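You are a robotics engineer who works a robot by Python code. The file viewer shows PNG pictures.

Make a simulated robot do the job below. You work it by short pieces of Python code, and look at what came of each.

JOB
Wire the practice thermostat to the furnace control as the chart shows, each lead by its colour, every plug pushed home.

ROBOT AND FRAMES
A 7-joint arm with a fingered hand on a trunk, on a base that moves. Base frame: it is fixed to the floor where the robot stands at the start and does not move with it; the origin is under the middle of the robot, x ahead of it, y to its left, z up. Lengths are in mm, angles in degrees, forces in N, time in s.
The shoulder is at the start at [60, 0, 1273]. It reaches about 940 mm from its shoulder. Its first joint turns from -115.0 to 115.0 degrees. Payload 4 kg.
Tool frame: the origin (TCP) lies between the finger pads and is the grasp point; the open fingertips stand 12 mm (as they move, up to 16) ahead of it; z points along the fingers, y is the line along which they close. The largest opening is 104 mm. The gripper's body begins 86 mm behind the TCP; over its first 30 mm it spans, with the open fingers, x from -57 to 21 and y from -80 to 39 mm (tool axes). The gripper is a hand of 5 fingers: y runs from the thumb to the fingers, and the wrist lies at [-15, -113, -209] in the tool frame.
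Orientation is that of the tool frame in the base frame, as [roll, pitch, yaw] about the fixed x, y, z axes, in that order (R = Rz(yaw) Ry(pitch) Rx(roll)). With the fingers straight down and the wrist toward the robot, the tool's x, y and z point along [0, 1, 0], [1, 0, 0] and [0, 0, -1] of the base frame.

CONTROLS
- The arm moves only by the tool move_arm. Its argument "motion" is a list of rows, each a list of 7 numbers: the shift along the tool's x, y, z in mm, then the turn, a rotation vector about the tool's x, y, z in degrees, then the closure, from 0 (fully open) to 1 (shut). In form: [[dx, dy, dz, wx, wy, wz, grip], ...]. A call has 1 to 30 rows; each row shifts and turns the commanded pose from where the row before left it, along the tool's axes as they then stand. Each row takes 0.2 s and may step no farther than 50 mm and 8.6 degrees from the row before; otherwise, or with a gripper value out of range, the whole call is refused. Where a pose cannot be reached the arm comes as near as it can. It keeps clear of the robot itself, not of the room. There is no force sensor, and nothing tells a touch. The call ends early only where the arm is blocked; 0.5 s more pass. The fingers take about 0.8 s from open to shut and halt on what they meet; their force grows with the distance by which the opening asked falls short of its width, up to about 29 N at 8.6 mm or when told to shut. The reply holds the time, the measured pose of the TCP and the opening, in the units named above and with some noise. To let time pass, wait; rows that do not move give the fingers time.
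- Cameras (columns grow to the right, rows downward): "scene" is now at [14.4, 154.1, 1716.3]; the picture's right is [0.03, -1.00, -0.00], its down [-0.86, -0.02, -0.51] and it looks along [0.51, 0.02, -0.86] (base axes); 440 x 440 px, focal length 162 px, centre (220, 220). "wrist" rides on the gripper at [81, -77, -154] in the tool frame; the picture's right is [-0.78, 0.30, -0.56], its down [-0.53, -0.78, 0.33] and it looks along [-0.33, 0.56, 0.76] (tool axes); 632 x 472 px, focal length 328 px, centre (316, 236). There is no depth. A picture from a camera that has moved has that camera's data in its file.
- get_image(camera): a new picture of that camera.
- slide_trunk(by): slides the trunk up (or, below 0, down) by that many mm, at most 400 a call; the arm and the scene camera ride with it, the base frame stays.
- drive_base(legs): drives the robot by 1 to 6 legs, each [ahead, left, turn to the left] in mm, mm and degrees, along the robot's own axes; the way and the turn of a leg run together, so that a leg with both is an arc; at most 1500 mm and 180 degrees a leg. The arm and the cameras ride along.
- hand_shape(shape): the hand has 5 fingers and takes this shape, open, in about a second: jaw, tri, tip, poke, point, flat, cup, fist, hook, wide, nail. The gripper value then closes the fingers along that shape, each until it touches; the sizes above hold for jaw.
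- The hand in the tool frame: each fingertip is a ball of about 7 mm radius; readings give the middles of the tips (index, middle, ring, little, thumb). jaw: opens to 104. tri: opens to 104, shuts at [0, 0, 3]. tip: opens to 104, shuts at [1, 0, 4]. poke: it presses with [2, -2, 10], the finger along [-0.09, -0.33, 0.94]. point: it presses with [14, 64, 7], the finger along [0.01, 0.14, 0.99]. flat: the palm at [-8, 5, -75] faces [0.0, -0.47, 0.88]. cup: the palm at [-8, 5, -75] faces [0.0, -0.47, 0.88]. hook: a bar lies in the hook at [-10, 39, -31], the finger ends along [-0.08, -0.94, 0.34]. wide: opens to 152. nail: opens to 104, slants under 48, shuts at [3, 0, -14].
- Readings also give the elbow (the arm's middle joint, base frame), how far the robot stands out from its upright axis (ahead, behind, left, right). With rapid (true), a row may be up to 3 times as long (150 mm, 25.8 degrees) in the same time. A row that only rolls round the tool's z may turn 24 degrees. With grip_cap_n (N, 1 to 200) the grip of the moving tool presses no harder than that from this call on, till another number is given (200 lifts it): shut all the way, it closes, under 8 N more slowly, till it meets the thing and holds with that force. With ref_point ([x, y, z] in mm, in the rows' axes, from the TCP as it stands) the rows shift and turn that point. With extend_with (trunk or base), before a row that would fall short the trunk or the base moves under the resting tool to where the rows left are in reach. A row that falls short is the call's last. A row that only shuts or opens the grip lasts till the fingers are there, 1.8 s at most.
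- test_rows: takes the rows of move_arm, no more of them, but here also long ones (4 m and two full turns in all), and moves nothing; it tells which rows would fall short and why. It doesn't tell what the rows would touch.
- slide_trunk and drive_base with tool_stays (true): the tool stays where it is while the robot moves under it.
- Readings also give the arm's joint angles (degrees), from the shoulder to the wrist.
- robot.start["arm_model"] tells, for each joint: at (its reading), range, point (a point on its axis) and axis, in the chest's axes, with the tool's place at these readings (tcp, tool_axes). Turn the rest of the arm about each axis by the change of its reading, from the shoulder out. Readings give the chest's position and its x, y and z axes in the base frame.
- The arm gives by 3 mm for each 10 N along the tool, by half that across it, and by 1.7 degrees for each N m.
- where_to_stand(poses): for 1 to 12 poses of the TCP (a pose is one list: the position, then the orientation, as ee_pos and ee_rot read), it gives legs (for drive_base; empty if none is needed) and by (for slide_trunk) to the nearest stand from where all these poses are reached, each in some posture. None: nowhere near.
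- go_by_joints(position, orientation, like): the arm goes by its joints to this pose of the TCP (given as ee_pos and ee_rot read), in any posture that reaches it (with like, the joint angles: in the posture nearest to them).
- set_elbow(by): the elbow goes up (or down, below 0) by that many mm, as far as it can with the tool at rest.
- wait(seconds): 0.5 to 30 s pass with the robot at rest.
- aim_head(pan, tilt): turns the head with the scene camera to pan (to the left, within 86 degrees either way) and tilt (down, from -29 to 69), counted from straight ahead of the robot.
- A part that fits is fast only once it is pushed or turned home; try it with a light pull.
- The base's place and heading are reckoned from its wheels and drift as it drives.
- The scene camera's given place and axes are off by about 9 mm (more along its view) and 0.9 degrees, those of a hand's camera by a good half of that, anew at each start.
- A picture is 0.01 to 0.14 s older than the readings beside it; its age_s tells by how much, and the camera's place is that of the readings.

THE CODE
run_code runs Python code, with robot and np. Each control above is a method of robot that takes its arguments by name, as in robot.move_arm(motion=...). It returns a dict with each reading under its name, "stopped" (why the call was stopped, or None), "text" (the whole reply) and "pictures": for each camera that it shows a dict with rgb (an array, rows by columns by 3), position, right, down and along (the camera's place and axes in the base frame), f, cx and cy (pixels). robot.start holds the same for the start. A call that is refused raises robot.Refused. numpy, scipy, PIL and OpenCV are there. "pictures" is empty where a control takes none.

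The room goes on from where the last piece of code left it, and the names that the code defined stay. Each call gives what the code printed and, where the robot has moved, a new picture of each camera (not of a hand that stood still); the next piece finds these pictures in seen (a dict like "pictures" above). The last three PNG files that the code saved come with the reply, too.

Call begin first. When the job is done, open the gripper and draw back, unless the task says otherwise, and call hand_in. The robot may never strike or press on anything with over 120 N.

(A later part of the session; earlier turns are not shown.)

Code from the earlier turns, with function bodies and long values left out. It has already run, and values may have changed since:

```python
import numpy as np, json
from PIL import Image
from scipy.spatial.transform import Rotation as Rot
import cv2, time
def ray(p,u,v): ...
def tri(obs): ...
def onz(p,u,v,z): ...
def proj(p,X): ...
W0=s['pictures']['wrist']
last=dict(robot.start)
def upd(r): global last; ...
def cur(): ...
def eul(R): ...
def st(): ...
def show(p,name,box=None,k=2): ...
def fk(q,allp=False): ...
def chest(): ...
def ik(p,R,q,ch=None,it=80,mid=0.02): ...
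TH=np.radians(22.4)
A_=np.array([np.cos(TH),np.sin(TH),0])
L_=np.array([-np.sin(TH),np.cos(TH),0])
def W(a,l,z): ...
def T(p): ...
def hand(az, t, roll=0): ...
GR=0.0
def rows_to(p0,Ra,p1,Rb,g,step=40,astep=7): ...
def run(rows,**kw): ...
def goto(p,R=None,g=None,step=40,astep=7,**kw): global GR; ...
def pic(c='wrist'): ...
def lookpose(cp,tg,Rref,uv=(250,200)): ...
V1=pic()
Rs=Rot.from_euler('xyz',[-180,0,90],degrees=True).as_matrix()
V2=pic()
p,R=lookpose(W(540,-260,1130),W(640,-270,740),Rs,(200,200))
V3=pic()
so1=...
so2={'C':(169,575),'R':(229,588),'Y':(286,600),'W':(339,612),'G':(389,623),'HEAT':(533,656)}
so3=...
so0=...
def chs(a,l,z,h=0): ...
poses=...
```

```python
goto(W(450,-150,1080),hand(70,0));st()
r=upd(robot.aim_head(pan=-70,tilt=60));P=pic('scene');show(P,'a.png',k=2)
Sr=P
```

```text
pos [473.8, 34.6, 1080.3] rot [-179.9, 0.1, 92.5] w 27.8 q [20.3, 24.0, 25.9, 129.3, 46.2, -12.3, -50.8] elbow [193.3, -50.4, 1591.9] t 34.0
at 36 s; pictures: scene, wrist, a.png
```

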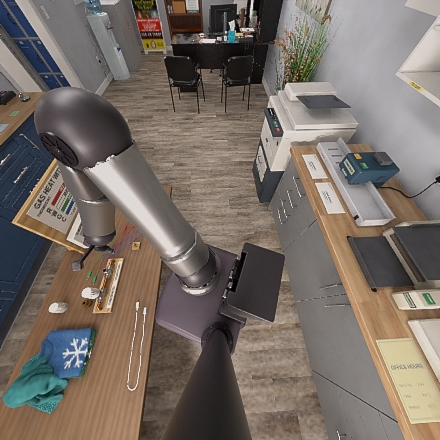

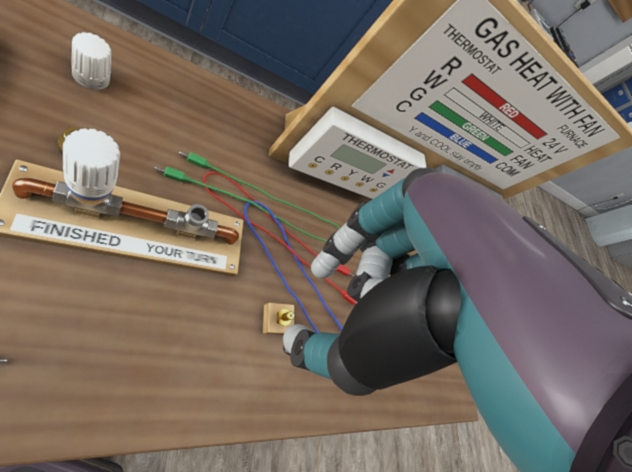

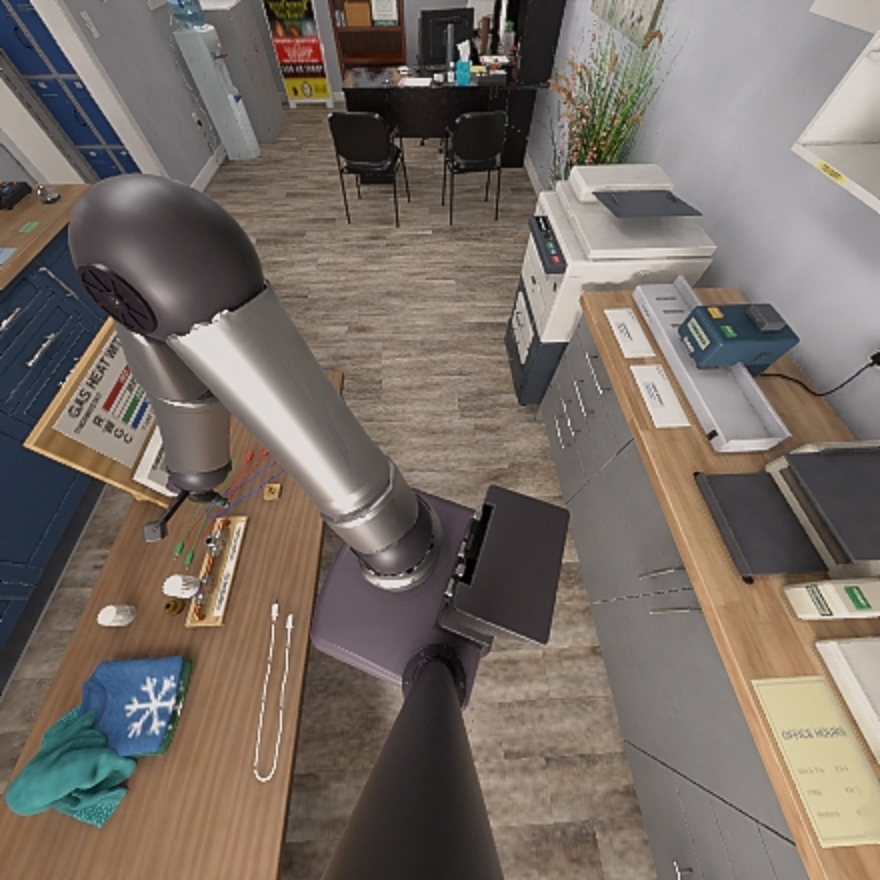

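```python
print(T(onz(Sr,285,250,0)),T(onz(Sr,314,372,0)))
r=upd(robot.drive_base(legs=[[0,0,22.6],[20,-300,0]]));print(r['text'])
r=upd(robot.aim_head(pan=0,tilt=50))
```

```text
[-740.16 -488.12    0.  ] [-728.47  520.66    0.  ]
time_s: 39.5
ee_pos: [556.7, -49.5, 1081.7]
ee_rot: [-179.8, -0.1, 115.7]
width: 27.8
shape: tip
fingertips: [[0.2, 22.6, 4.1], [-8.8, -4.2, -46.9], [-25.0, -6.5, -54.9], [-37.1, -7.4, -61.6], [-0.2, -23.6, 4.0]]
joint angles: [20.1, 23.9, 25.7, 129.2, 46.4, -12.0, -50.9]
elbow: [333.2, -234.9, 1592.7]
trunk travel left (down, up): [-853.0, 137.0]
robot x, y, heading: [138.8, -269.5, 23.0]
stands out: [520.0, 276.0, 276.0, 276.0]
chest position: [137.9, -268.6, 1272.5]
chest axes: [[0.9191, 0.3941, -0.0011], [-0.3941, 0.9191, -0.0003], [0.0009, 0.0007, 1.0]]
head pan, tilt: [-69.9, 60.0]
at 41 s; pictures: scene, wrist
```

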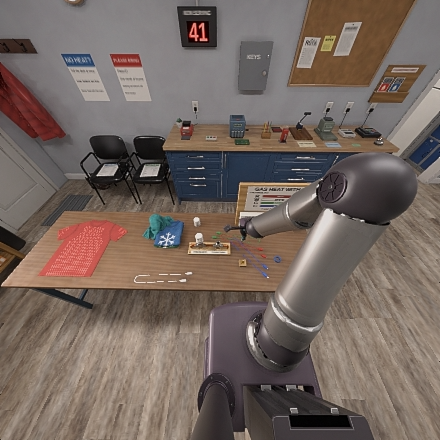

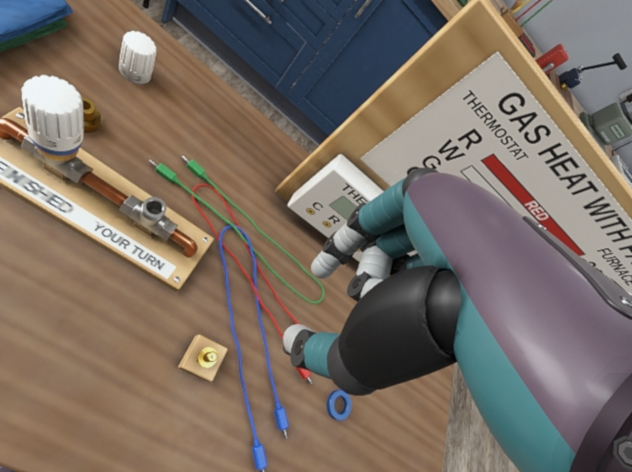

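```python
goto(W(480,-350,1060),hand(60,15))
upd(robot.slide_trunk(by=-60));st()
CV=[]
def view(p,R):
    goto(p,R);upd(robot.wait(seconds=0.5));P=pic();CV.append(P);st();return P
view(W(560,-430,930),hand(70,20,-20))
view(W(600,-600,900),hand(55,45,-10))
view(W(600,-700,900),hand(70,45,-25))
view(W(620,-620,900),hand(10,50))
view(W(650,-480,880),hand(0,35))
view(W(600,-330,900),hand(0,50))
Image.fromarray(np.vstack([np.hstack([c['rgb'] for c in CV[:3]]),np.hstack([c['rgb'] for c in CV[3:6]])])).save('a.png')
```

```text
pos [578.1, -140.2, 1000.5] rot [179.7, -15.2, 82.5] w 27.8 q [48.5, 31.9, 39.7, 135.0, 33.9, -25.8, -21.1] elbow [359.4, -323.7, 1509.2] t 44.3
pos [682.5, -183.9, 930.2] rot [159.1, -18.6, 99.4] w 27.8 q [67.2, 67.1, 41.4, 119.4, -17.2, -39.0, -20.6] elbow [423.5, -469.0, 1350.9] t 46.9
pos [783.7, -325.8, 898.6] rot [166.1, -44.1, 87.3] w 27.8 q [92.1, 99.9, 67.0, 86.2, -45.0, 6.2, -5.1] elbow [316.9, -567.9, 1153.3] t 49.3
pos [819.7, -418.2, 899.7] rot [146.8, -40.1, 115.0] w 27.8 q [87.6, 114.1, 88.5, 53.3, -25.0, 44.5, -54.9] elbow [330.0, -534.4, 1068.4] t 51.5
pos [810.7, -338.2, 902.1] rot [179.6, -50.0, 32.8] w 27.8 q [83.4, 98.7, 65.0, 97.3, 8.2, -48.1, -22.0] elbow [361.2, -545.8, 1162.1] t 54.5
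pos [781.9, -195.7, 879.5] rot [-179.6, -35.1, 22.2] w 27.8 q [58.2, 100.4, 70.3, 95.8, 27.6, -81.7, -23.4] elbow [473.0, -440.0, 1153.0] t 57.0
off by [ 2.82  0.96 -4.4 ] 0.32184127022116926
pos [683.3, -75.6, 895.5] rot [179.7, -50.0, 22.6] w 27.8 q [46.1, 108.3, 67.7, 109.1, 11.4, -103.6, -1.7] elbow [496.6, -376.6, 1101.2] t 58.8
at 59 s; pictures: scene, wrist, a.png
```

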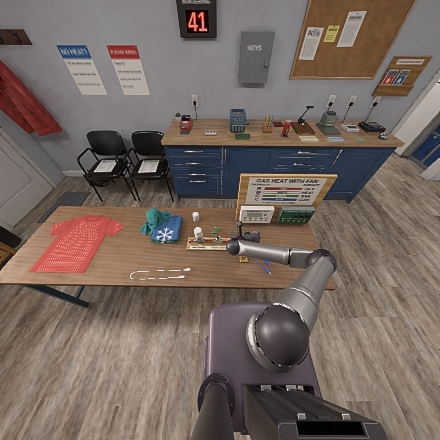

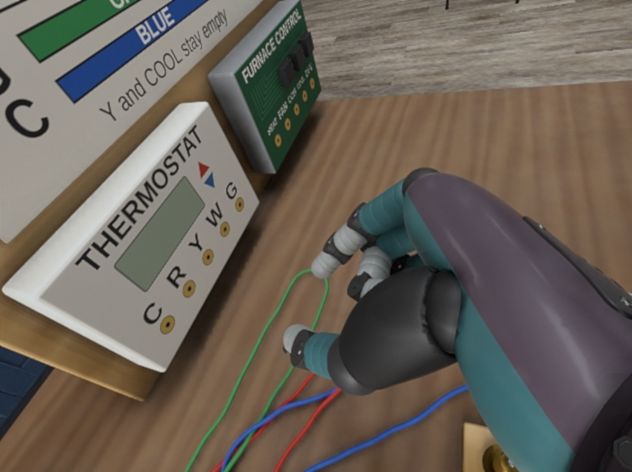

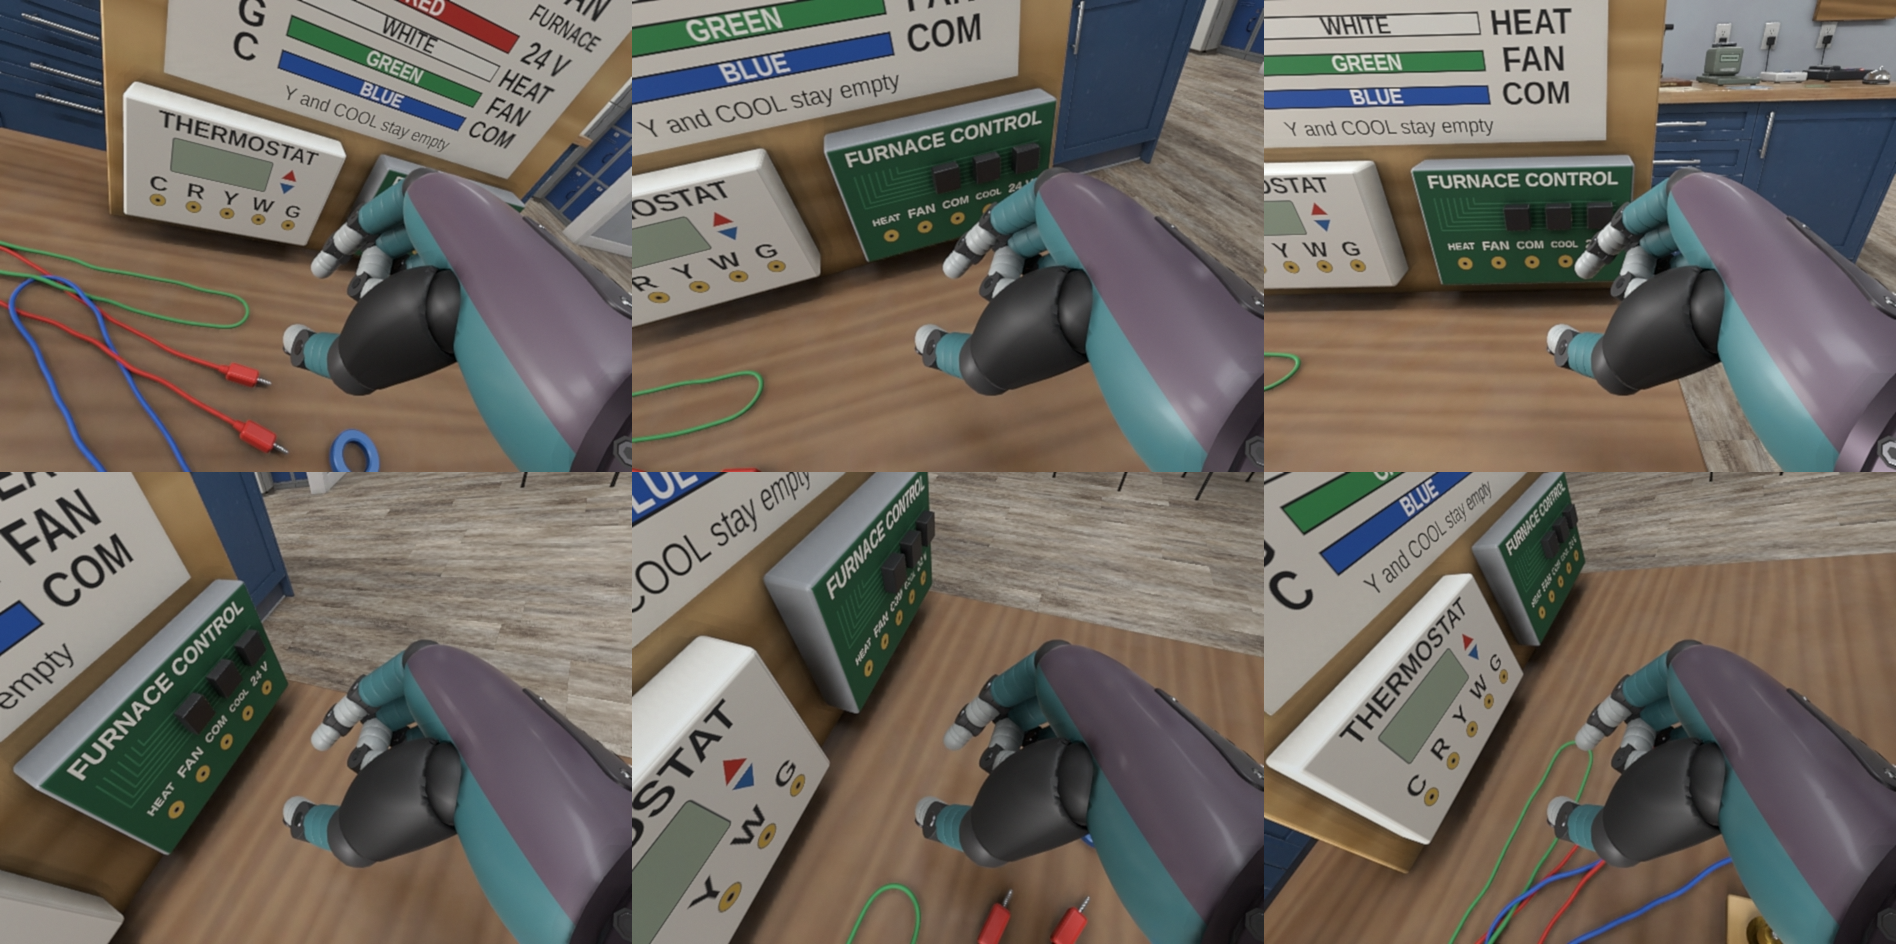

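```python
from scipy import ndimage as ndi
from scipy.optimize import least_squares
def ring(P,u,v,h=16,K=4):
    u0,v0=int(round(u)),int(round(v))
    im=cv2.getRectSubPix(P['rgb'],(2*h+1,2*h+1),(u0,v0))
    im=cv2.resize(im,None,fx=K,fy=K,interpolation=cv2.INTER_CUBIC).astype(float)
    g=im[...,0]-im[...,2]
    c=(h+.5)*K;yy,xx=np.mgrid[:g.shape[0],:g.shape[1]];rr=np.hypot(xx-c,yy-c)/K
    hi=np.percentile(g[rr<6],90);lo=np.median(g[rr>h*0.7])
    m=ndi.binary_fill_holes(ndi.binary_closing(g>(hi+lo)/2,iterations=2))
    lab,n=ndi.label(m);i=lab[m][np.argmin(rr[m])];m=lab==i
    y,x=ndi.center_of_mass(m)
    return np.array([u0-h+(x+.5)/K,v0-h+(y+.5)/K]),m.sum()/K/K
ob=[{'C':(158,199),'R':(193,206),'Y':(227,213),'W':(258,219),'G':(288,225)},
{'R':(26,297),'Y':(67,286),'W':(106,276),'G':(144,266),'HEAT':(259,235),'FAN':(293,226),'COM':(325,217)},
{'Y':(27,267),'W':(61,266),'G':(94,265),'HEAT':(201,263),'FAN':(235,262),'COM':(268,262),'COOL':(301,261)},
{'HEAT':(176,337),'FAN':(203,301),'COM':(226,270),'COOL':(247,241),'24V':(266,216)},
{'Y':(98,425),'W':(135,364),'G':(165,313),'HEAT':(236,196),'FAN':(253,168),'COM':(267,146),'COOL':(280,125),'24V':(291,106)},
{'C':(167,324),'R':(189,288),'Y':(208,257),'W':(225,229),'G':(239,204),'HEAT':(278,140),'FAN':(288,125)}]
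OBS=[]
for P,o in zip(CV,ob):
    for n,uv in o.items():
        c,ar=ring(P,*uv);OBS.append((P,n,c))
        if np.linalg.norm(c-uv)>2.5: print(n,uv,c,ar)
NAMES=['C','R','Y','W','G','HEAT','FAN','COM','COOL','24V']
def camR(P): 
    M=np.column_stack([P['right'],P['down'],P['along']]);u,s_,vt=np.linalg.svd(M);return u@vt
def fix(P,x):
    M=camR(P);Q=dict(P);Q['position']=np.array(P['position'])+M@x[:3];M=M@Rot.from_rotvec(np.radians(x[3:6])).as_matrix()
    Q['right'],Q['down'],Q['along']=M.T;Q['f']=P['f']*(1+x[6]/100);return Q
X0=np.array([tri([(P,*c) for P,m,c in OBS if m==n]+[(CV[3],*proj(CV[3],W(760,-300-36*i,830)))]*(n=='xx'))[0] for i,n in enumerate(NAMES)])
def res(x):
    X=x[7:].reshape(-1,3)
    return np.r_[np.concatenate([proj(fix(P,x),X[NAMES.index(n)])-c for P,n,c in OBS]),x[:3]/10,x[3:6]/1.5,x[6]/0.3]
x0=np.r_[np.zeros(7),X0.ravel()];print(np.std(res(x0)))
o=least_squares(res,x0);print(np.std(o.fun),o.x[:7]);
for n,X in zip(NAMES,o.x[7:].reshape(-1,3)):print(n,T(X))
print(o.fun[:-7].reshape(-1,2).T.round(1))
```

```text
0.9130196991660128
0.31318126287209586 [ 2.44 -4.5   1.06 -0.24 -0.38 -0.05  0.05]
C [ 753.7  -315.11  831.13]
R [ 753.97 -351.26  830.46]
Y [ 754.06 -387.62  830.6 ]
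W [ 754.03 -423.74  830.56]
G [ 754.05 -459.83  830.43]
HEAT [ 754.02 -575.99  830.23]
FAN [ 754.03 -612.18  830.15]
COM [ 754.26 -648.51  829.7 ]
COOL [ 754.37 -684.87  829.79]
24V [ 754.27 -720.74  829.34]
[[ 0.   0.2  0.4  0.4  0.4 -0.1 -0.1 -0.1 -0.1 -0.3 -0.2 -0.   0.1  0.1  0.  -0.5 -0.5 -0.4 -0.4  0.2  0.2  0.2 -0.1 -0.1  0.1  0.1  0.  -0.  -0.
  -0.1 -0.1  0.1  0.   0.1  0.1  0.1  0.  -0.   0.1]
 [-0.1  0.2  0.  -0.  -0.1 -0.4 -0.7 -0.7 -0.6 -0.6 -0.6 -0.6  0.4  0.4  0.5  0.5  0.6  0.7  0.6 -0.5 -0.5 -0.4 -0.5 -0.1  0.4  0.4  0.3  0.1  0.1
   0.2 -0.1  0.1  0.   0.3  0.   0.1  0.1  0.2  0.2]]
at 59 s; pictures: none, as the robot has not moved
```

```python
CAL=o.x[:7].copy();SOC={n:X for n,X in zip(NAMES,o.x[7:].reshape(-1,3))}
def pose_avg(n=3):
    ps=[];Rs_=[]
    for i in range(n):
        upd(robot.wait(seconds=0.5));p,R=cur();ps.append(p);Rs_.append(R)
    return np.mean(ps,0),Rot.from_matrix(Rs_).mean().as_matrix()
# camera mount in tool frame, averaged
cps=[];cRs=[]
for P in CV:
    p,R=P['pose'];Q=fix(P,CAL);cps.append(R.T@(Q['position']-p));cRs.append(R.T@camR(Q))
print(np.array(cps))
goto(W(560,-400,960),hand(60,15));upd(robot.set_elbow(by=200));st()
def view(p,R,g=None):
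    goto(p,R,g);upd(robot.wait(seconds=0.5));P=fix(pic(),CAL);st();return P
U1=view(W(480,-500,850),hand(70,0))
U2=view(W(470,-520,840),hand(120,0))
U3=view(W(440,-420,850),hand(20,10))
Image.fromarray(np.hstack([c['rgb'] for c in (U1,U2,U3)])).save('a.png')
```

```text
[[  80.25  -70.76 -155.2 ]
 [  80.96  -72.11 -156.45]
 [  81.86  -71.23 -156.61]
 [  80.77  -73.2  -154.98]
 [  82.11  -71.81 -154.27]
 [  82.44  -73.6  -157.54]]
off by [-2.17 -1.58  2.3 ] 0.22360677504513368
pos [669.2, -157.0, 962.5] rot [-180.0, -15.1, 82.5] w 27.8 q [28.6, 39.8, 12.6, 118.3, 5.4, -16.7, 8.4] elbow [416.3, -268.1, 1485.2] t 64.0
pos [635.3, -280.8, 850.3] rot [-179.9, 0.1, 92.4] w 27.8 q [36.1, 56.2, 3.8, 116.9, -10.7, -29.5, -3.1] elbow [474.0, -309.3, 1408.7] t 66.1
pos [630.5, -301.2, 839.8] rot [179.9, 0.1, 142.3] w 27.8 q [91.6, 88.2, 59.8, 101.9, -70.1, 26.5, -36.9] elbow [322.0, -573.8, 1223.4] t 68.9
pos [566.0, -220.5, 850.5] rot [-179.8, -9.9, 42.5] w 27.8 q [27.6, 59.8, 19.4, 127.0, 48.7, -53.5, 5.0] elbow [492.3, -269.7, 1388.1] t 73.7
at 74 s; pictures: scene, wrist, a.png
```

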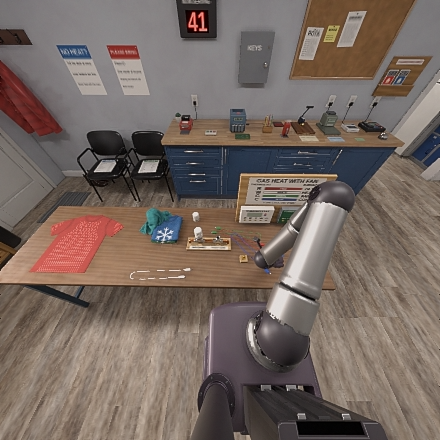

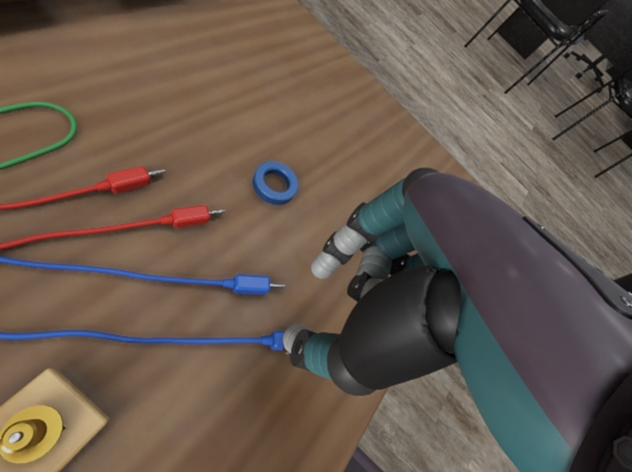

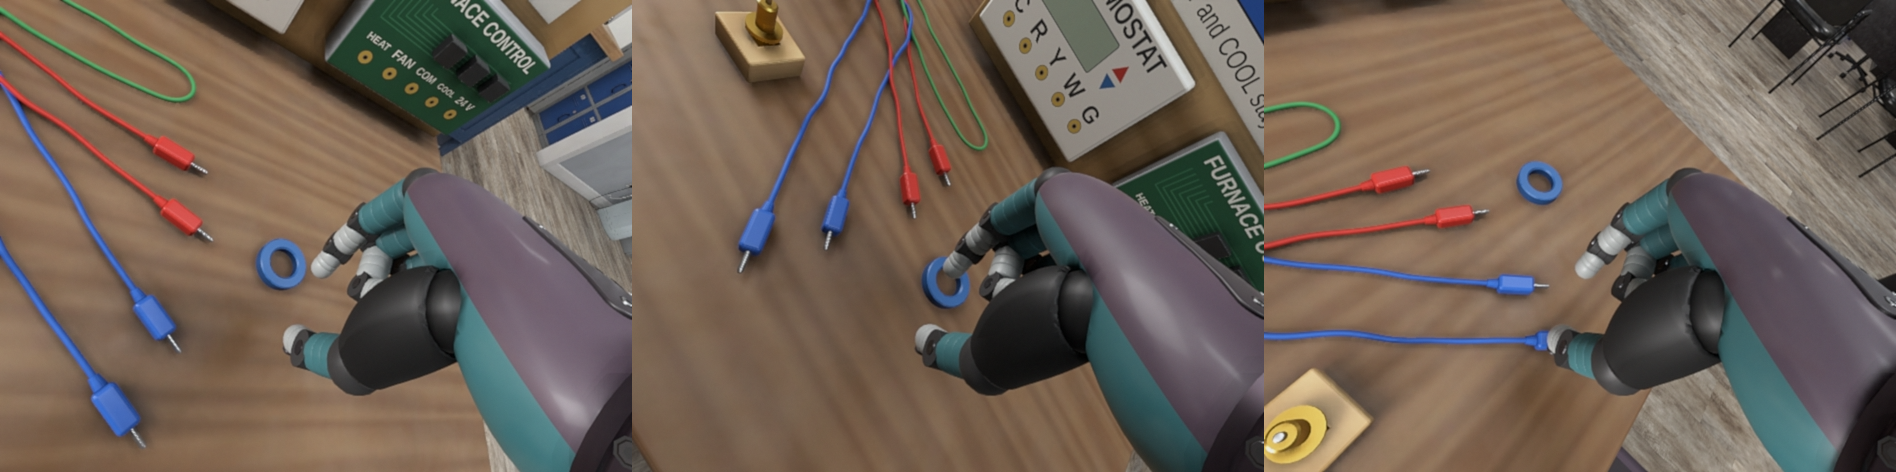

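```python
for i in range(6):
    upd(robot.wait(seconds=0.5));P=pic();print(P['position'],P['along'].round(4).tolist(),last['ee_pos'],last['ee_rot'],last['joint angles'])
def crop(P,u,v,h=40,k=6,marks=(),lines=(),grid=True):
    u0,v0=int(u)-h,int(v)-h
    im=np.array(Image.fromarray(P['rgb']).crop((u0,v0,u0+2*h,v0+2*h)).resize((2*h*k,2*h*k),Image.BICUBIC))
    f=lambda m:(int(round((m[0]-u0+.5)*k-.5)),int(round((m[1]-v0+.5)*k-.5)))
    if grid:
        st_=10 if h<=60 else (20 if h<=120 else 50)
        for x in range((u0//st_+1)*st_,u0+2*h,st_):
            X=f((x,0))[0];cv2.line(im,(X,0),(X,8),(255,255,0),1);cv2.putText(im,str(x),(X-12,20),0,0.38,(255,255,0),1)
        for y in range((v0//st_+1)*st_,v0+2*h,st_):
            Y=f((0,y))[1];cv2.line(im,(0,Y),(8,Y),(255,255,0),1);cv2.putText(im,str(y),(10,Y+4),0,0.38,(255,255,0),1)
    for a,b in lines: cv2.line(im,f(a),f(b),(0,255,255),1,cv2.LINE_AA)
    for m in marks: cv2.drawMarker(im,f(m),(255,0,255),cv2.MARKER_CROSS,9,1)
    return im
def save(ims,name='a.png',n=3):
    rows=[ims[i:i+n] for i in range(0,len(ims),n)]
    if len(rows)>1:
        while len(rows[-1])<n: rows[-1].append(np.zeros_like(ims[0]))
    Image.fromarray(np.vstack([np.hstack(r) for r in rows])).save(name)
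save([crop(U1,157,320),crop(U2,203,220),crop(U3,255,285),crop(U1,185,220),crop(U2,278,192),crop(U3,195,215)])
```

```text
[ 553.9 -128.4 1017.2] [0.2288, -0.5423, -0.8084] [565.9, -220.5, 850.5] [-179.8, -9.9, 42.5] [27.6, 59.8, 19.4, 127.0, 48.7, -53.5, 5.0]
[ 553.8 -128.4 1017.2] [0.2287, -0.5423, -0.8084] [565.9, -220.5, 850.5] [-179.8, -9.9, 42.5] [27.6, 59.8, 19.4, 127.0, 48.7, -53.5, 5.0]
[ 553.8 -128.4 1017.2] [0.2287, -0.5423, -0.8084] [565.9, -220.5, 850.5] [-179.8, -9.9, 42.5] [27.6, 59.8, 19.4, 127.0, 48.7, -53.5, 5.0]
[ 553.8 -128.4 1017.2] [0.2287, -0.5423, -0.8084] [565.9, -220.5, 850.5] [-179.8, -9.9, 42.5] [27.6, 59.8, 19.4, 127.0, 48.7, -53.5, 5.0]
[ 553.8 -128.4 1017.2] [0.2288, -0.5423, -0.8084] [565.9, -220.5, 850.5] [-179.8, -9.9, 42.5] [27.6, 59.8, 19.4, 127.0, 48.7, -53.5, 5.0]
[ 553.8 -128.4 1017.2] [0.2287, -0.5423, -0.8084] [565.9, -220.5, 850.5] [-179.8, -9.9, 42.5] [27.6, 59.8, 19.4, 127.0, 48.7, -53.5, 5.0]
at 77 s; pictures: scene, wrist, a.png
```

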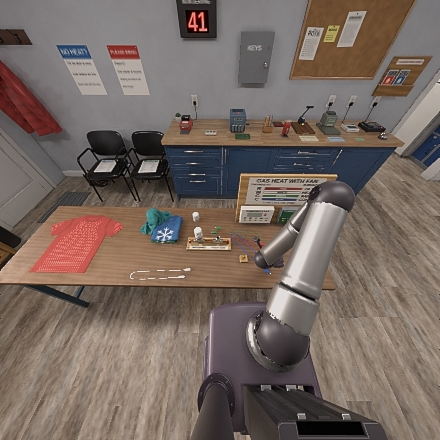

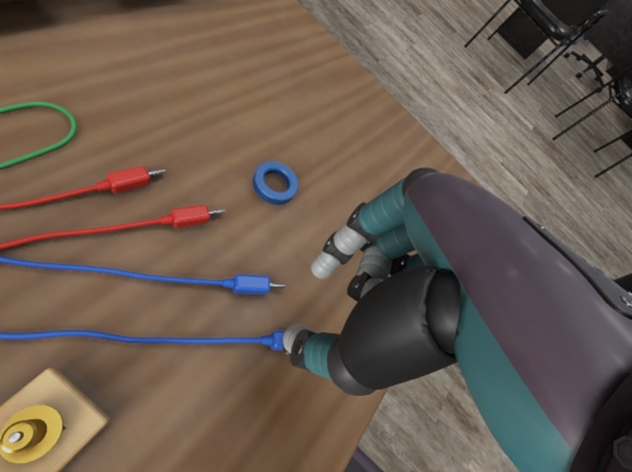

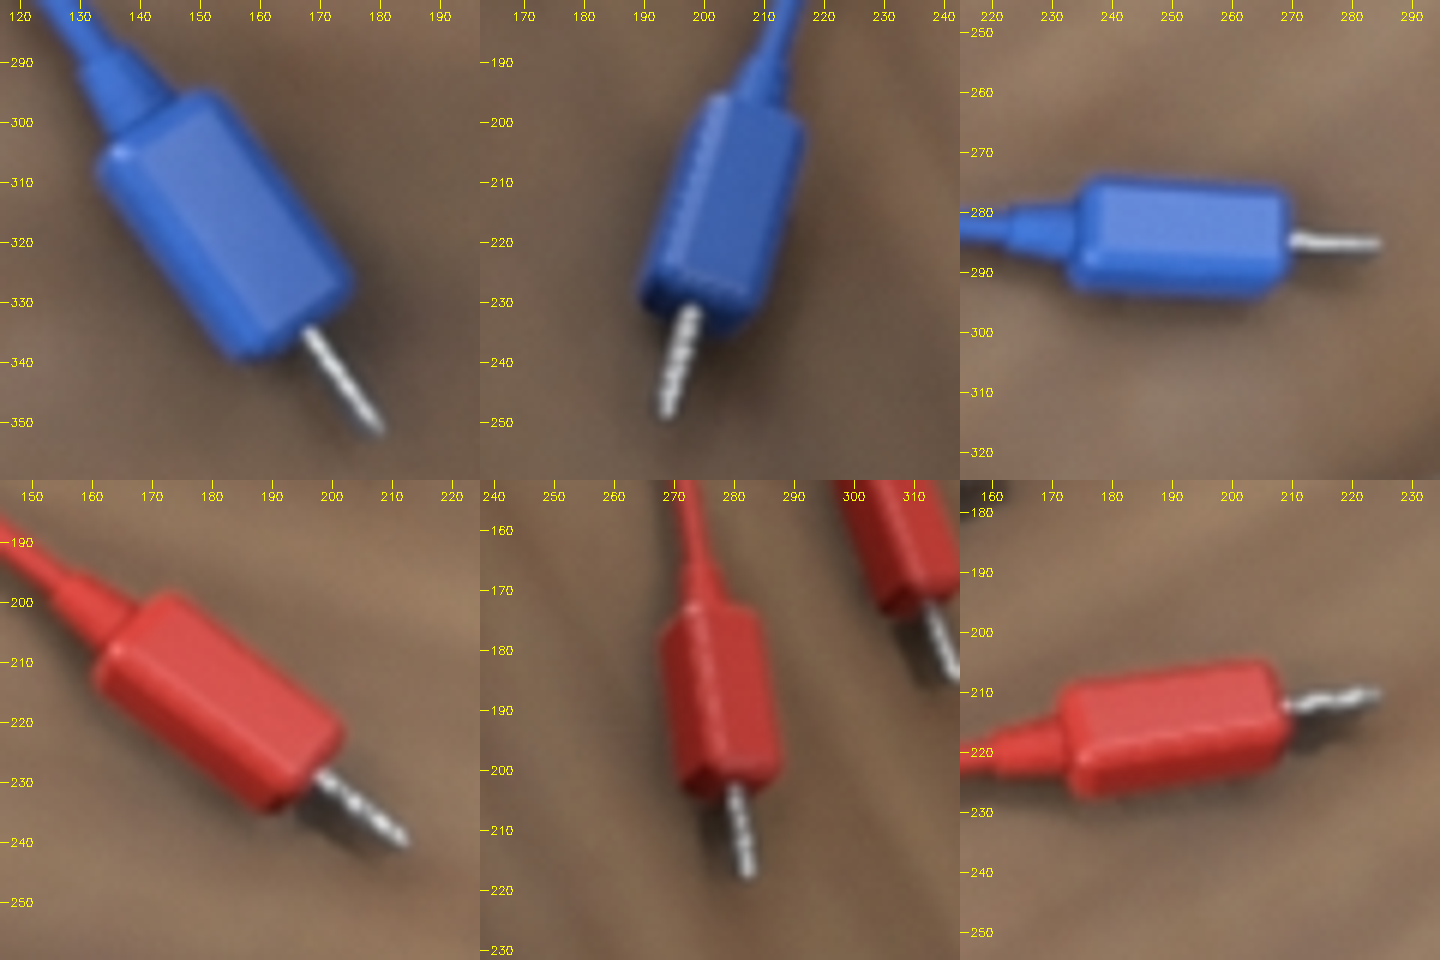

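```python
MOUNT=[]
def addmount(P):
    p,R=P['pose'];MOUNT.append((R.T@(P['position']-p),R.T@camR(P)))
for P in [fix(c,CAL) for c in CV+[V1,V2,V3]]+[U1,U2,U3]: addmount(P)
MP=np.mean([m[0] for m in MOUNT],0);MR=Rot.from_matrix([m[1] for m in MOUNT]).mean().as_matrix()
print(MP,np.std([m[0] for m in MOUNT],0))
def tcp(P):
    R=camR(P)@MR.T;return P['position']-R@MP,R
for n,obs in {'b2tip':[(180,351.5),(193.7,249),(284.5,285.3)],'b2rel':[(132.5,290),(211,190.5),(222.5,282.7)],'r1tip':[(212.5,240),(282.5,217.5),(224.5,210)],'r1rel':[(155,197.5),(274,166),(160.5,220)]}.items():
    x,e=tri([(P,*uv) for P,uv in zip((U1,U2,U3),obs)]);print(n,T(x),e)
from skimage import measure
```

```text
[  81.48  -72.   -156.25] [1.21 0.84 0.99]
b2tip [ 455.51 -450.73  772.76] [2.5, 2.45, 2.43]
b2rel [ 490.56 -415.88  772.97] [2.36, 2.1, 2.29]
r1tip [ 535.17 -459.71  773.69] [2.51, 2.58, 2.43]
r1rel [ 556.76 -415.35  774.23] [2.36, 2.57, 2.42]
Traceback (most recent call last):
  File "code17", line 12, in <module>
    from skimage import measure
ModuleNotFoundError: No module named 'skimage'
at 77 s; pictures: none, as the robot has not moved
```

```python
def unfix(P,x):
    M=camR(P)@Rot.from_rotvec(np.radians(x[3:6])).as_matrix().T;Q=dict(P);Q['position']=P['position']-M@x[:3];Q['right'],Q['down'],Q['along']=M.T;Q['f']=P['f']/(1+x[6]/100);return Q
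RU=[unfix(P,CAL) for P in (U1,U2,U3)]
OBS2=list(OBS)
for n,obs in {'b2tip':[(180,351.5),(193.7,249),(284.5,285.3)],'b2rel':[(132.5,290),(211,190.5),(222.5,282.7)],'r1tip':[(212.5,240),(282.5,217.5),(224.5,210)],'r1rel':[(155,197.5),(274,166),(160.5,220)]}.items():
    for P,uv in zip(RU,obs): OBS2.append((P,n,np.array(uv)))
for P,o_ in [(RU[0],{'HEAT':(365,57),'FAN':(389,73),'COM':(411,88),'COOL':(431,101),'24V':(450,114)}),(RU[1],{'C':(377,19),'R':(393,45),'Y':(409,72),'W':(426,99),'G':(442,126)})]:
    for n,uv in o_.items():
        c,ar=ring(P,*uv);OBS2.append((P,n,c));print(n,c,proj(fix(P,CAL),SOC[n]))
def BA(OBS,extra=False):
    NM=list(dict.fromkeys([n for P,n,c in OBS]))
    X0=np.array([tri([(fix(P,CAL),*c) for P,m,c in OBS if m==n])[0] for n in NM])
    def res(x):
        X=x[7:].reshape(-1,3)
        return np.r_[np.concatenate([proj(fix(P,x),X[NM.index(n)])-c for P,n,c in OBS]),x[:3]/10,x[3:6]/1.5,x[6]/1]
    o=least_squares(res,np.r_[CAL,X0.ravel()]);print(np.std(o.fun),o.x[:7])
    for n,X in zip(NM,o.x[7:].reshape(-1,3)):print(n,T(X))
    print(o.fun[:-7].reshape(-1,2).T.round(1))
    return o.x[:7],dict(zip(NM,o.x[7:].reshape(-1,3)))
c2,X2=BA(OBS2)
```

```text
HEAT [365.26  57.06] [368.16  61.56]
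FAN [389.56  73.52] [392.43  77.84]
COM [411.73  88.45] [414.23  92.7 ]
COOL [431.82 102.07] [434.42 106.03]
24V [450.13 114.46] [452.3  118.42]
C [376.97  18.81] [378.53  19.28]
R [393.35  45.72] [394.7   46.84]
Y [409.73  72.67] [411.35  73.92]
W [426.06  99.53] [427.69 100.89]
G [442.31 126.28] [443.93 127.81]
0.7246704762718463 [ 0.17  1.92  7.37  0.16 -0.29 -0.02 -0.3 ]
C [ 757.3  -314.76  823.71]
R [ 755.68 -350.67  824.52]
Y [ 755.08 -387.1   824.84]
W [ 755.17 -422.99  824.79]
G [ 755.25 -458.93  824.7 ]
HEAT [ 755.61 -574.34  824.98]
FAN [ 755.58 -610.35  825.04]
COM [ 755.78 -646.54  824.6 ]
COOL [ 756.   -682.83  824.82]
24V [ 755.01 -717.41  825.65]
b2tip [ 454.71 -452.86  763.75]
b2rel [ 489.77 -417.57  764.37]
r1tip [ 534.76 -461.74  765.3 ]
r1rel [ 556.29 -416.93  766.14]
[[-0.7 -1.  -0.6 -0.7 -0.7  0.4  0.5  0.5  0.5 -0.1 -0.2 -0.1 -0.5 -0.4 -0.4 -0.9 -0.9 -0.8 -0.7  0.2  0.3  0.4  0.1 -0.2 -0.8 -0.6 -0.4 -0.7 -0.6
  -0.6 -0.8 -0.2  0.5  1.3  1.7  1.5  1.4  0.6  0.6  1.1  0.3 -1.5  1.4 -0.4 -1.2  1.   0.5 -1.3  1.1  0.4 -1.1  0.4  0.4  0.1  0.3  0.3  0.4  0.1
   0.2  0.1  0.1]
 [-0.8 -0.5 -0.4 -0.4 -0.5 -0.9 -0.8 -0.9 -0.9 -1.2 -1.3 -1.3  1.3  1.3  1.2  0.7  0.7  0.8  0.5  0.  -0.1 -0.1 -0.3  0.3 -0.3 -0.5 -0.6 -0.5 -0.4
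  -0.2 -0.3 -0.2  0.1  0.2 -0.1  0.2  0.3  0.8  1.   1.4 -0.6  0.2  0.9 -0.9  0.2  1.5 -0.8  0.2  1.3 -1.   0.3  0.7  0.7  0.9  0.7  0.4  0.5 -0.4
  -0.5 -0.7 -0.9]]
at 77 s; pictures: none, as the robot has not moved
```

```python
def projd(P,X,k1):
    d=np.array(X)-P['position'];z=d@P['along'];x=np.array([d@P['right'],d@P['down']])/z
    return np.array([P['cx'],P['cy']])+P['f']*x*(1+k1*(x@x))
def BA2(OBS,sp=1.0,sr=0.1,fk1=1):
    NM=list(dict.fromkeys([n for P,n,c in OBS]));PS=list({id(P):P for P,n,c in OBS}.values());ix={id(P):i for i,P in enumerate(PS)}
    X0=np.array([tri([(fix(P,CAL),*c) for P,m,c in OBS if m==n])[0] for n in NM]);n=len(PS)
    def res(x):
        E=x[8:8+6*n].reshape(-1,6);X=x[8+6*n:].reshape(-1,3);F=[fix(P,x[:7]+np.r_[E[i],0]) for i,P in enumerate(PS)]
        return np.r_[np.concatenate([projd(F[ix[id(P)]],X[NM.index(m)],x[7])-c for P,m,c in OBS])/0.15,x[:3]/6,x[3:6]/0.7,x[6]/1,x[7]/(0.1*fk1),E[:,:3].ravel()/sp,E[:,3:].ravel()/sr]
    o=least_squares(res,np.r_[CAL,0,np.zeros(6*n),X0.ravel()]);print('cost',o.cost,'px',np.std(o.fun[:2*len(OBS)])*.15,o.x[:7],o.x[7])
    print(o.x[8:8+6*n].reshape(-1,6))
    return o.x[:7],dict(zip(NM,o.x[8+6*n:].reshape(-1,3)))
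c3,X3=BA2(OBS2)
for n in X3: print(n,T(X3[n]))
ft=np.array(last['fingertips']);print(ft)
P=pic();p,R=P['pose'];ims=[]
for c in [np.zeros(7),CAL,c2]:
    Q=fix(P,c);ims.append(crop(Q,308,305,h=60,k=4,marks=[proj(Q,p+R@f) for f in ft[[0,4]]]))
save(ims)
```

```text
cost 21.363858893021202 px 0.07334764999198486 [ 1.99 -1.04  5.04 -0.19 -0.47 -0.01 -0.06] 0.0022726513164766943
[[-0.49 -0.49 -0.09  0.05 -0.03 -0.06]
 [ 0.12 -0.73 -0.15  0.05  0.01 -0.02]
 [-0.36  0.75  0.24 -0.05 -0.02  0.03]
 [ 0.47 -0.25  0.36  0.02  0.02 -0.02]
 [-0.23 -0.18 -0.44 -0.01 -0.02  0.01]
 [ 0.43 -0.17  0.53 -0.04  0.04  0.04]
 [ 0.34  1.27  0.14 -0.05  0.08  0.07]
 [ 0.86 -0.77 -0.75  0.02 -0.04 -0.03]
 [-1.09  0.53  0.29 -0.01 -0.06 -0.02]]
C [ 755.   -314.95  826.52]
R [ 754.93 -350.95  826.51]
Y [ 754.87 -387.05  826.49]
W [ 754.87 -423.06  826.44]
G [ 754.89 -459.07  826.33]
HEAT [ 755.02 -575.27  825.91]
FAN [ 755.02 -611.35  825.83]
COM [ 755.12 -647.57  825.6 ]
COOL [ 755.16 -683.82  825.47]
24V [ 755.41 -720.07  825.07]
b2tip [ 454.81 -452.06  767.42]
b2rel [ 489.9  -417.07  767.72]
r1tip [ 534.7  -461.18  768.31]
r1rel [ 556.47 -416.66  768.75]
[[  0.2  22.6   4.1]
 [ -8.8  -4.2 -46.9]
 [-25.   -6.5 -54.9]
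 [-37.1  -7.4 -61.6]
 [ -0.2 -23.6   4. ]]
at 77 s; pictures: a.png
```

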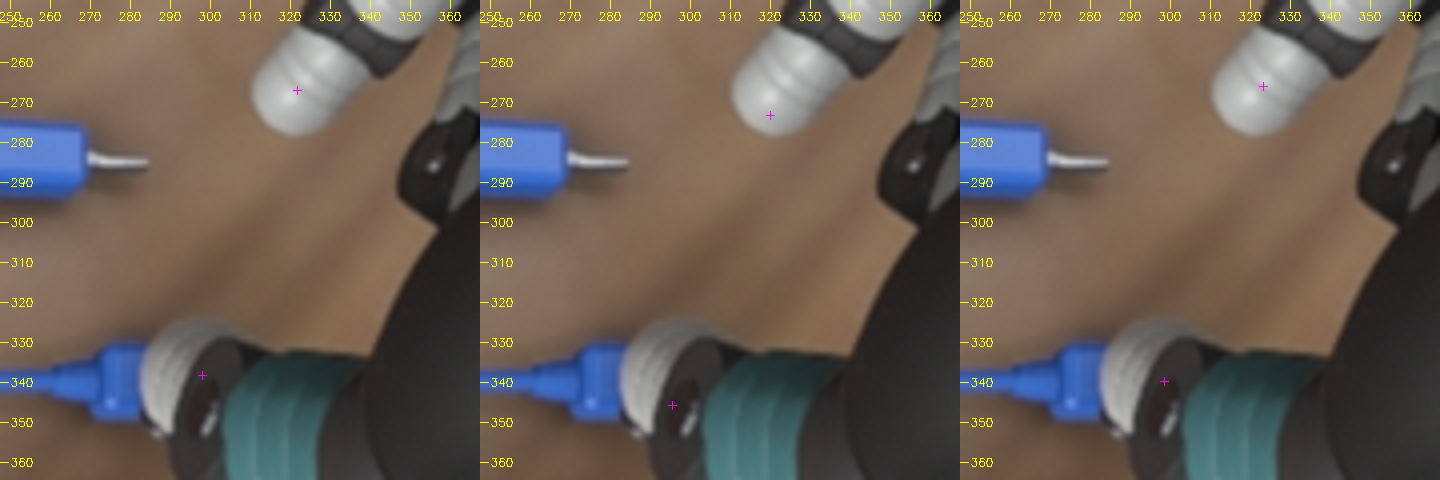

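```python
CAL=c3.copy();SOC={n:X3[n] for n in NAMES}
HM=np.zeros((472,632),np.uint8)
cv2.fillPoly(HM,[np.array([(300,265),(345,200),(405,158),(450,160),(632,275),(632,472),(505,472),(450,385),(345,405),(272,355),(275,315),(340,315),(335,290),(305,288)])],1)
def findsoc(P,names=NAMES,tol=5):
    Q=fix(P,CAL);out=[]
    for n in names:
        if (SOC[n]-Q['position'])@Q['along']<50: continue
        u,v=proj(Q,SOC[n])
        if not(14<u<618 and 14<v<458) or HM[int(v),int(u)]: continue
        try: c,ar=ring(P,u,v);c,ar=ring(P,*c)
        except Exception as e: continue
        d=SOC[n]-Q['position'];D=np.linalg.norm(d);ca=(d@Q['along'])/D
        ex=np.pi*(7*328/D)**2*abs(d@A_)/D/ca**3
        if np.linalg.norm(c-(u,v))<tol and 0.6<ar/ex<1.6: out.append((P,n,c))
    return out
NV=[]
def rawview(p,R):
    rows=rows_to(*cur(),p,R,GR,400,60)
    t=robot.test_rows(motion=rows)['text']
    if 'every row is in reach' not in t: print('skip',T(p),t[:200]);return
    goto(p,R);upd(robot.wait(seconds=0.5));P=pic();NV.append(P);f=findsoc(P);OBS2.extend(f);print(len(f),T(np.array(last['elbow'])).round(),last['joint angles'])
goto(W(480,-430,930))
for a in [(620,-400,900,-25,30,0),(640,-520,880,-10,25,15),(640,-560,900,20,10,0),(630,-500,900,70,0,0),(600,-540,880,110,0,0),(600,-560,900,120,-15,-20),(600,-600,880,100,10,-40),(600,-480,880,80,20,-45),(600,-450,890,50,45,-25),(620,-600,890,30,30,0)]:
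    rawview(W(*a[:3]),hand(*a[3:]))
```

```text
9 [ 397. -365. 1358.] [12.7, 65.2, 25.3, 89.6, 93.7, -68.1, 10.8]
off by [ 2.53 -1.12  2.1 ] 0.49050761092852346
7 [ 341. -477. 1367.] [35.7, 63.6, 25.0, 88.5, 87.3, -37.0, -15.0]
off by [-0.81 -0.44 -4.1 ] 0.49978693557267034
6 [ 340. -475. 1380.] [35.2, 61.7, 21.0, 86.3, 82.8, -34.9, -50.0]
5 [ 320. -473. 1401.] [37.2, 57.0, 19.0, 94.4, 51.6, -11.9, -65.2]
off by [ 1.49 -0.19 -3.3 ] 0.5096961168056047
4 [ 269. -566. 1350.] [55.7, 66.6, 29.0, 83.4, 23.9, 18.4, -88.2]
6 [ 131. -645. 1241.] [83.0, 85.0, 57.8, 91.7, 11.4, 7.7, -118.1]
6 [  91. -641. 1130.] [90.2, 103.9, 64.2, 75.6, 17.5, 29.1, -117.9]
off by [-0.34 -4.86  0.8 ] 0.42527146179667574
5 [ 382. -473. 1284.] [31.0, 78.7, -9.2, 98.0, 141.7, 87.1, -156.4]
off by [-1.11  3.5  -2.8 ] 0.31686247713780846
5 [ 368. -476. 1315.] [32.6, 73.2, 2.3, 107.4, 153.9, 74.7, -141.2]
6 [ 341. -467. 1383.] [33.9, 61.3, -2.6, 93.2, 158.8, 22.0, -119.9]
at 103 s; pictures: scene, wrist
```

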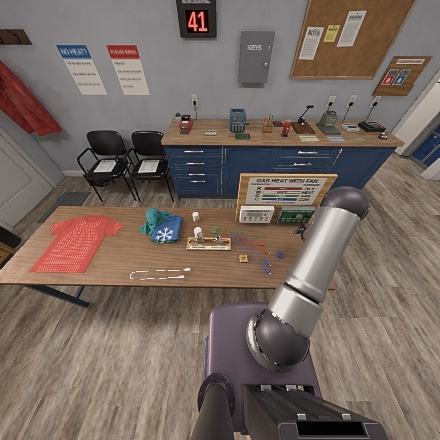

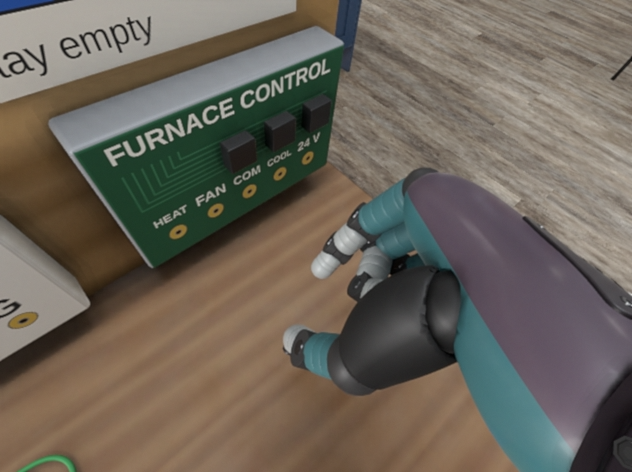

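```python
c4,X4=BA2(OBS2,sp=0.8,sr=0.08,fk1=0.001)
for n in X4: print(n,T(X4[n]))
CAL=c4.copy();SOC={n:X4[n] for n in NAMES}
MOUNT=[]
for P in CV+[V1,V2,V3]+RU+NV: addmount(fix(P,CAL))
MP=np.mean([m[0] for m in MOUNT],0);MR=Rot.from_matrix([m[1] for m in MOUNT]).mean().as_matrix()
print(MP,np.std([m[0] for m in MOUNT],0),np.degrees(np.std([Rot.from_matrix(MR.T@m[1]).as_rotvec() for m in MOUNT],0)))
TC={'position':MP,'right':MR[:,0],'down':MR[:,1],'along':MR[:,2],'f':328.2*(1+CAL[6]/100),'cx':316.,'cy':236.}
print(last['fingertips'],proj(TC,last['fingertips'][0]),proj(TC,[0,22,4]),proj(TC,[0,-22.5,3]))
# FK consistency
print(fk(last['joint angles'])[0],chest()[1].T@(cur()[0]-chest()[0]))
```

```text
cost 34.25528093888362 px 0.0611719685770897 [ 1.37 -0.73  6.12 -0.13 -0.32 -0.08 -0.08] 6.571825470134487e-06
[[-0.71 -0.18 -0.27  0.02 -0.05 -0.02]
 [-0.06 -0.52 -0.19  0.03 -0.   -0.  ]
 [-0.92  0.99  0.34 -0.06 -0.03  0.02]
 [ 0.26 -0.05  0.04  0.02  0.   -0.03]
 [-0.45 -0.01 -0.69  0.02  0.01  0.04]
 [ 0.29 -0.03  0.42 -0.04  0.04  0.04]
 [ 0.41  1.38  0.2  -0.07  0.06  0.06]
 [ 0.54 -0.37 -0.38 -0.02 -0.03 -0.01]
 [-1.15  0.37  0.31 -0.01 -0.06 -0.01]
 [ 0.43 -0.39 -0.86 -0.03  0.01  0.01]
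 [ 0.19 -0.12  0.24  0.01 -0.01 -0.06]
 [ 0.53 -0.34  0.2   0.06  0.03 -0.04]
 [-0.24 -0.48  0.22  0.04  0.   -0.03]
 [-0.04  0.01 -0.02  0.   -0.01  0.03]
 [-0.05 -0.01  0.58 -0.01  0.    0.03]
 [ 0.68 -0.36 -0.67  0.03  0.01 -0.02]
 [ 0.25  0.38 -0.14 -0.02  0.01 -0.02]
 [ 0.25 -0.16  0.4   0.01  0.02  0.  ]
 [-0.2  -0.14  0.36 -0.   -0.    0.02]]
C [ 755.08 -315.32  825.79]
R [ 755.02 -351.33  825.79]
Y [ 755.02 -387.38  825.74]
W [ 754.99 -423.39  825.73]
G [ 754.97 -459.37  825.7 ]
HEAT [ 754.89 -575.35  825.57]
FAN [ 754.84 -611.34  825.61]
COM [ 754.83 -647.46  825.54]
COOL [ 754.81 -683.52  825.55]
24V [ 754.84 -719.61  825.4 ]
b2tip [ 454.89 -452.64  766.96]
b2rel [ 489.91 -417.73  767.03]
r1tip [ 534.64 -461.72  767.77]
r1rel [ 556.41 -417.26  768.  ]
[  78.52  -72.58 -150.55] [1.03 0.7  0.83] [0.06 0.1  0.08]
[[0.2, 22.6, 4.1], [-8.8, -4.2, -46.9], [-25.0, -6.5, -54.9], [-37.1, -7.4, -61.6], [-0.2, -23.6, 4.0]] [322.74 267.52] [322.8  268.48] [299.28 338.98]
[ 589.72 -307.64 -320.18] [ 590.02 -307.65 -320.58]
at 103 s; pictures: none, as the robot has not moved
```

```python
def score(im,col):
    r,g,b=[im[...,i].astype(np.float32) for i in range(3)]
    if col=='blue': return b-r
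    if col=='red': return r-1.25*g
    if col=='green': return g-r
    if col=='white': return b
def contour(P,col,uv,h=45,K=4,thr=None):
    u0,v0=int(uv[0]),int(uv[1])
    im=cv2.getRectSubPix(P['rgb'],(2*h+1,2*h+1),(u0,v0));im=cv2.resize(im,None,fx=K,fy=K,interpolation=cv2.INTER_CUBIC)
    s=ndi.gaussian_filter(score(im,col),1.5)
    if thr is None: thr={'blue':40,'red':55,'green':25,'white':130}[col]
    m=ndi.binary_fill_holes(s>thr);lab,n=ndi.label(m);i=1+np.argmax(ndi.sum(m,lab,range(1,n+1)))
    cs,_=cv2.findContours((lab==i).astype(np.uint8),cv2.RETR_EXTERNAL,cv2.CHAIN_APPROX_NONE);c=max(cs,key=len)[::4,0,:].astype(float)
    c=c[(c.min(1)>2)&(c.max(1)<(2*h+1)*K-3)]
    return np.array([u0-h,v0-h])+(c+.5)/K-.5
def rays(P,c):
    d=np.array(P['along'])+np.outer((c[:,0]-P['cx'])/P['f'],P['right'])+np.outer((c[:,1]-P['cy'])/P['f'],P['down'])
    return d/np.linalg.norm(d,axis=1)[:,None]
def raysdf(P,c,pc,Rp,dm):
    d=rays(P,c)@Rp;o=Rp.T@(P['position']-pc)
    t0=-(d@o);hb=np.array(dm[:3])/2-dm[3]
    def sd(t):
        X=o+d*t[:,None];q=np.abs(X)-hb
        return np.linalg.norm(np.maximum(q,0),axis=1)+np.minimum(q.max(1),0)-dm[3]
    lo=t0-25;hi=t0+25
    for i in range(28):
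        m1=lo+(hi-lo)*.382;m2=lo+(hi-lo)*.618;k=sd(m1)<sd(m2);hi=np.where(k,m2,hi);lo=np.where(k,lo,m1)
    return sd((lo+hi)/2)
def Rplug(az,pit=0,rol=0): return Rot.from_euler('xyz',[rol,-pit,az+np.degrees(TH)],degrees=True).as_matrix()
def segd(c,a,b):
    t=np.clip((c-a)@(b-a)/((b-a)@(b-a)),0,1);return np.linalg.norm(c-a-np.outer(t,b-a),axis=1)
def keep(P,c,pc,Rp,dm):
    s_=raysdf(P,c,pc,Rp,dm);sc=P['f']/np.linalg.norm(pc-P['position'])
    dr=segd(c,proj(P,pc-Rp[:,0]*dm[0]/2),proj(P,pc-Rp[:,0]*60));dp=segd(c,proj(P,pc+Rp[:,0]*dm[0]/2),proj(P,pc+Rp[:,0]*30))
    return c[(abs(s_)<3)&(dr>5.5*sc)&(dp>3*sc)]
UU=[fix(P,CAL) for P in RU]
DM=[26,12,12,2]
for col,tn,rn in [('blue','b2tip','b2rel'),('red','r1tip','r1rel')]:
    d=X4[tn]-X4[rn];print(np.linalg.norm(d));d/=np.linalg.norm(d);pc=X4[tn]-d*26;az=np.degrees(np.arctan2(d@L_,d@A_))
    x=np.r_[pc,az,DM,np.zeros(6)]
    cs0=[contour(P,col,proj(P,pc)) for P in UU]
    for it in range(3):
        off=lambda x,i: np.zeros(3) if i==0 else x[5+3*i:8+3*i]
        cs=[keep(P,c,x[:3]+off(x,i),Rplug(x[3]),x[4:8]) for i,(P,c) in enumerate(zip(UU,cs0))]
        o=least_squares(lambda x:np.r_[np.concatenate([raysdf(P,c,x[:3]+off(x,i),Rplug(x[3]),x[4:8]) for i,(P,c) in enumerate(zip(UU,cs))]),x[8:]*0.3],x,loss='soft_l1',f_scale=0.3,diff_step=1e-5);x=o.x
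    print(col,T(x[:3]),x[3:],np.std(o.fun),(X4[tn]-x[:3])@Rplug(x[3]),(X4[rn]-x[:3])@Rplug(x[3]))
```

```text
49.4516858134563
blue [ 475.18 -431.76  771.89] [-135.79   27.5    13.11   12.16    3.65    0.19   -0.55   -6.54   -1.84   -0.46    2.07] 0.18436053440725536 [29.1   0.82 -4.94] [-20.34   0.21  -4.86]
49.49789849969534
red [ 547.42 -435.48  770.34] [-117.09   27.24   13.58   10.93    3.46   -0.59   -1.21   -2.32   -1.42   -1.79    0.39] 0.20806948159957486 [29.18  0.57 -2.57] [-20.31  -0.29  -2.34]
at 103 s; pictures: none, as the robot has not moved
```

```python
PT={(id(P),n):c for P,n,c in OBS2}
for col,tn,rn in [('blue','b2tip','b2rel'),('red','r1tip','r1rel')]:
    d=X4[tn]-X4[rn];d/=np.linalg.norm(d);pc=X4[tn]-d*29;az=np.degrees(np.arctan2(d@L_,d@A_))
    x=np.r_[pc,az,27,13,13,3,np.zeros(9),29,20]
    cs0=[contour(P,col,proj(P,pc)) for P in UU]
    for it in range(3):
        off=lambda x,i: x[8+3*i:11+3*i]
        cs=[keep(P,c,x[:3]+off(x,i),Rplug(x[3]),x[4:8]) for i,(P,c) in enumerate(zip(UU,cs0))]
        def rs(x):
            Rp=Rplug(x[3]);r=[raysdf(P,c,x[:3]+off(x,i),Rp,x[4:8]) for i,(P,c) in enumerate(zip(UU,cs))]
            for i,P in enumerate(UU):
                r.append(proj(P,x[:3]+off(x,i)+Rp[:,0]*x[17])-PT[id(RU[i]),tn]);r.append(proj(P,x[:3]+off(x,i)-Rp[:,0]*x[18])-PT[id(RU[i]),rn])
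            return np.r_[np.concatenate(r),x[8:17]*0.5]
        o=least_squares(rs,x,diff_step=1e-5);x=o.x
    print(col,T(x[:3]),x[3:],np.std(o.fun))
# restore an easy posture above the table
goto(W(500,-450,1000),hand(50,15))
r=upd(robot.go_by_joints(position=W(450,-300,1100).tolist(),orientation=eul(hand(80,0,15)).tolist(),like=[10,35,0,120,0,0,-20]));st()
M1=view(W(450,-330,1100),hand(80,0,25))
```

```text
blue [ 474.38 -432.53  769.39] [-135.45   27.61   13.11   12.27    3.59    0.83    0.94    0.45   -0.1    -0.36   -1.74   -0.73   -0.58    1.29   27.61   21.47] 0.21821173194031773
red [ 546.18 -436.24  770.01] [-116.69   27.16   13.66   10.8     3.52    0.82    1.19    0.44   -0.31   -0.53   -1.08   -0.51   -0.66    0.63   27.79   21.39] 0.21732291357875752
pos [529.5, -105.2, 1101.6] rot [-164.9, 0.0, 102.3] w 27.8 q [-19.2, 7.5, -22.3, 123.6, -0.8, 27.9, 9.2] elbow [228.7, -216.4, 1558.5] t 109.9
pos [542.1, -133.3, 1097.9] rot [-154.9, 0.1, 102.3] w 27.8 q [-8.6, 13.2, -18.5, 115.9, 5.9, 39.6, -2.3] elbow [260.8, -203.3, 1552.8] t 111.4
at 111 s; pictures: scene, wrist
```

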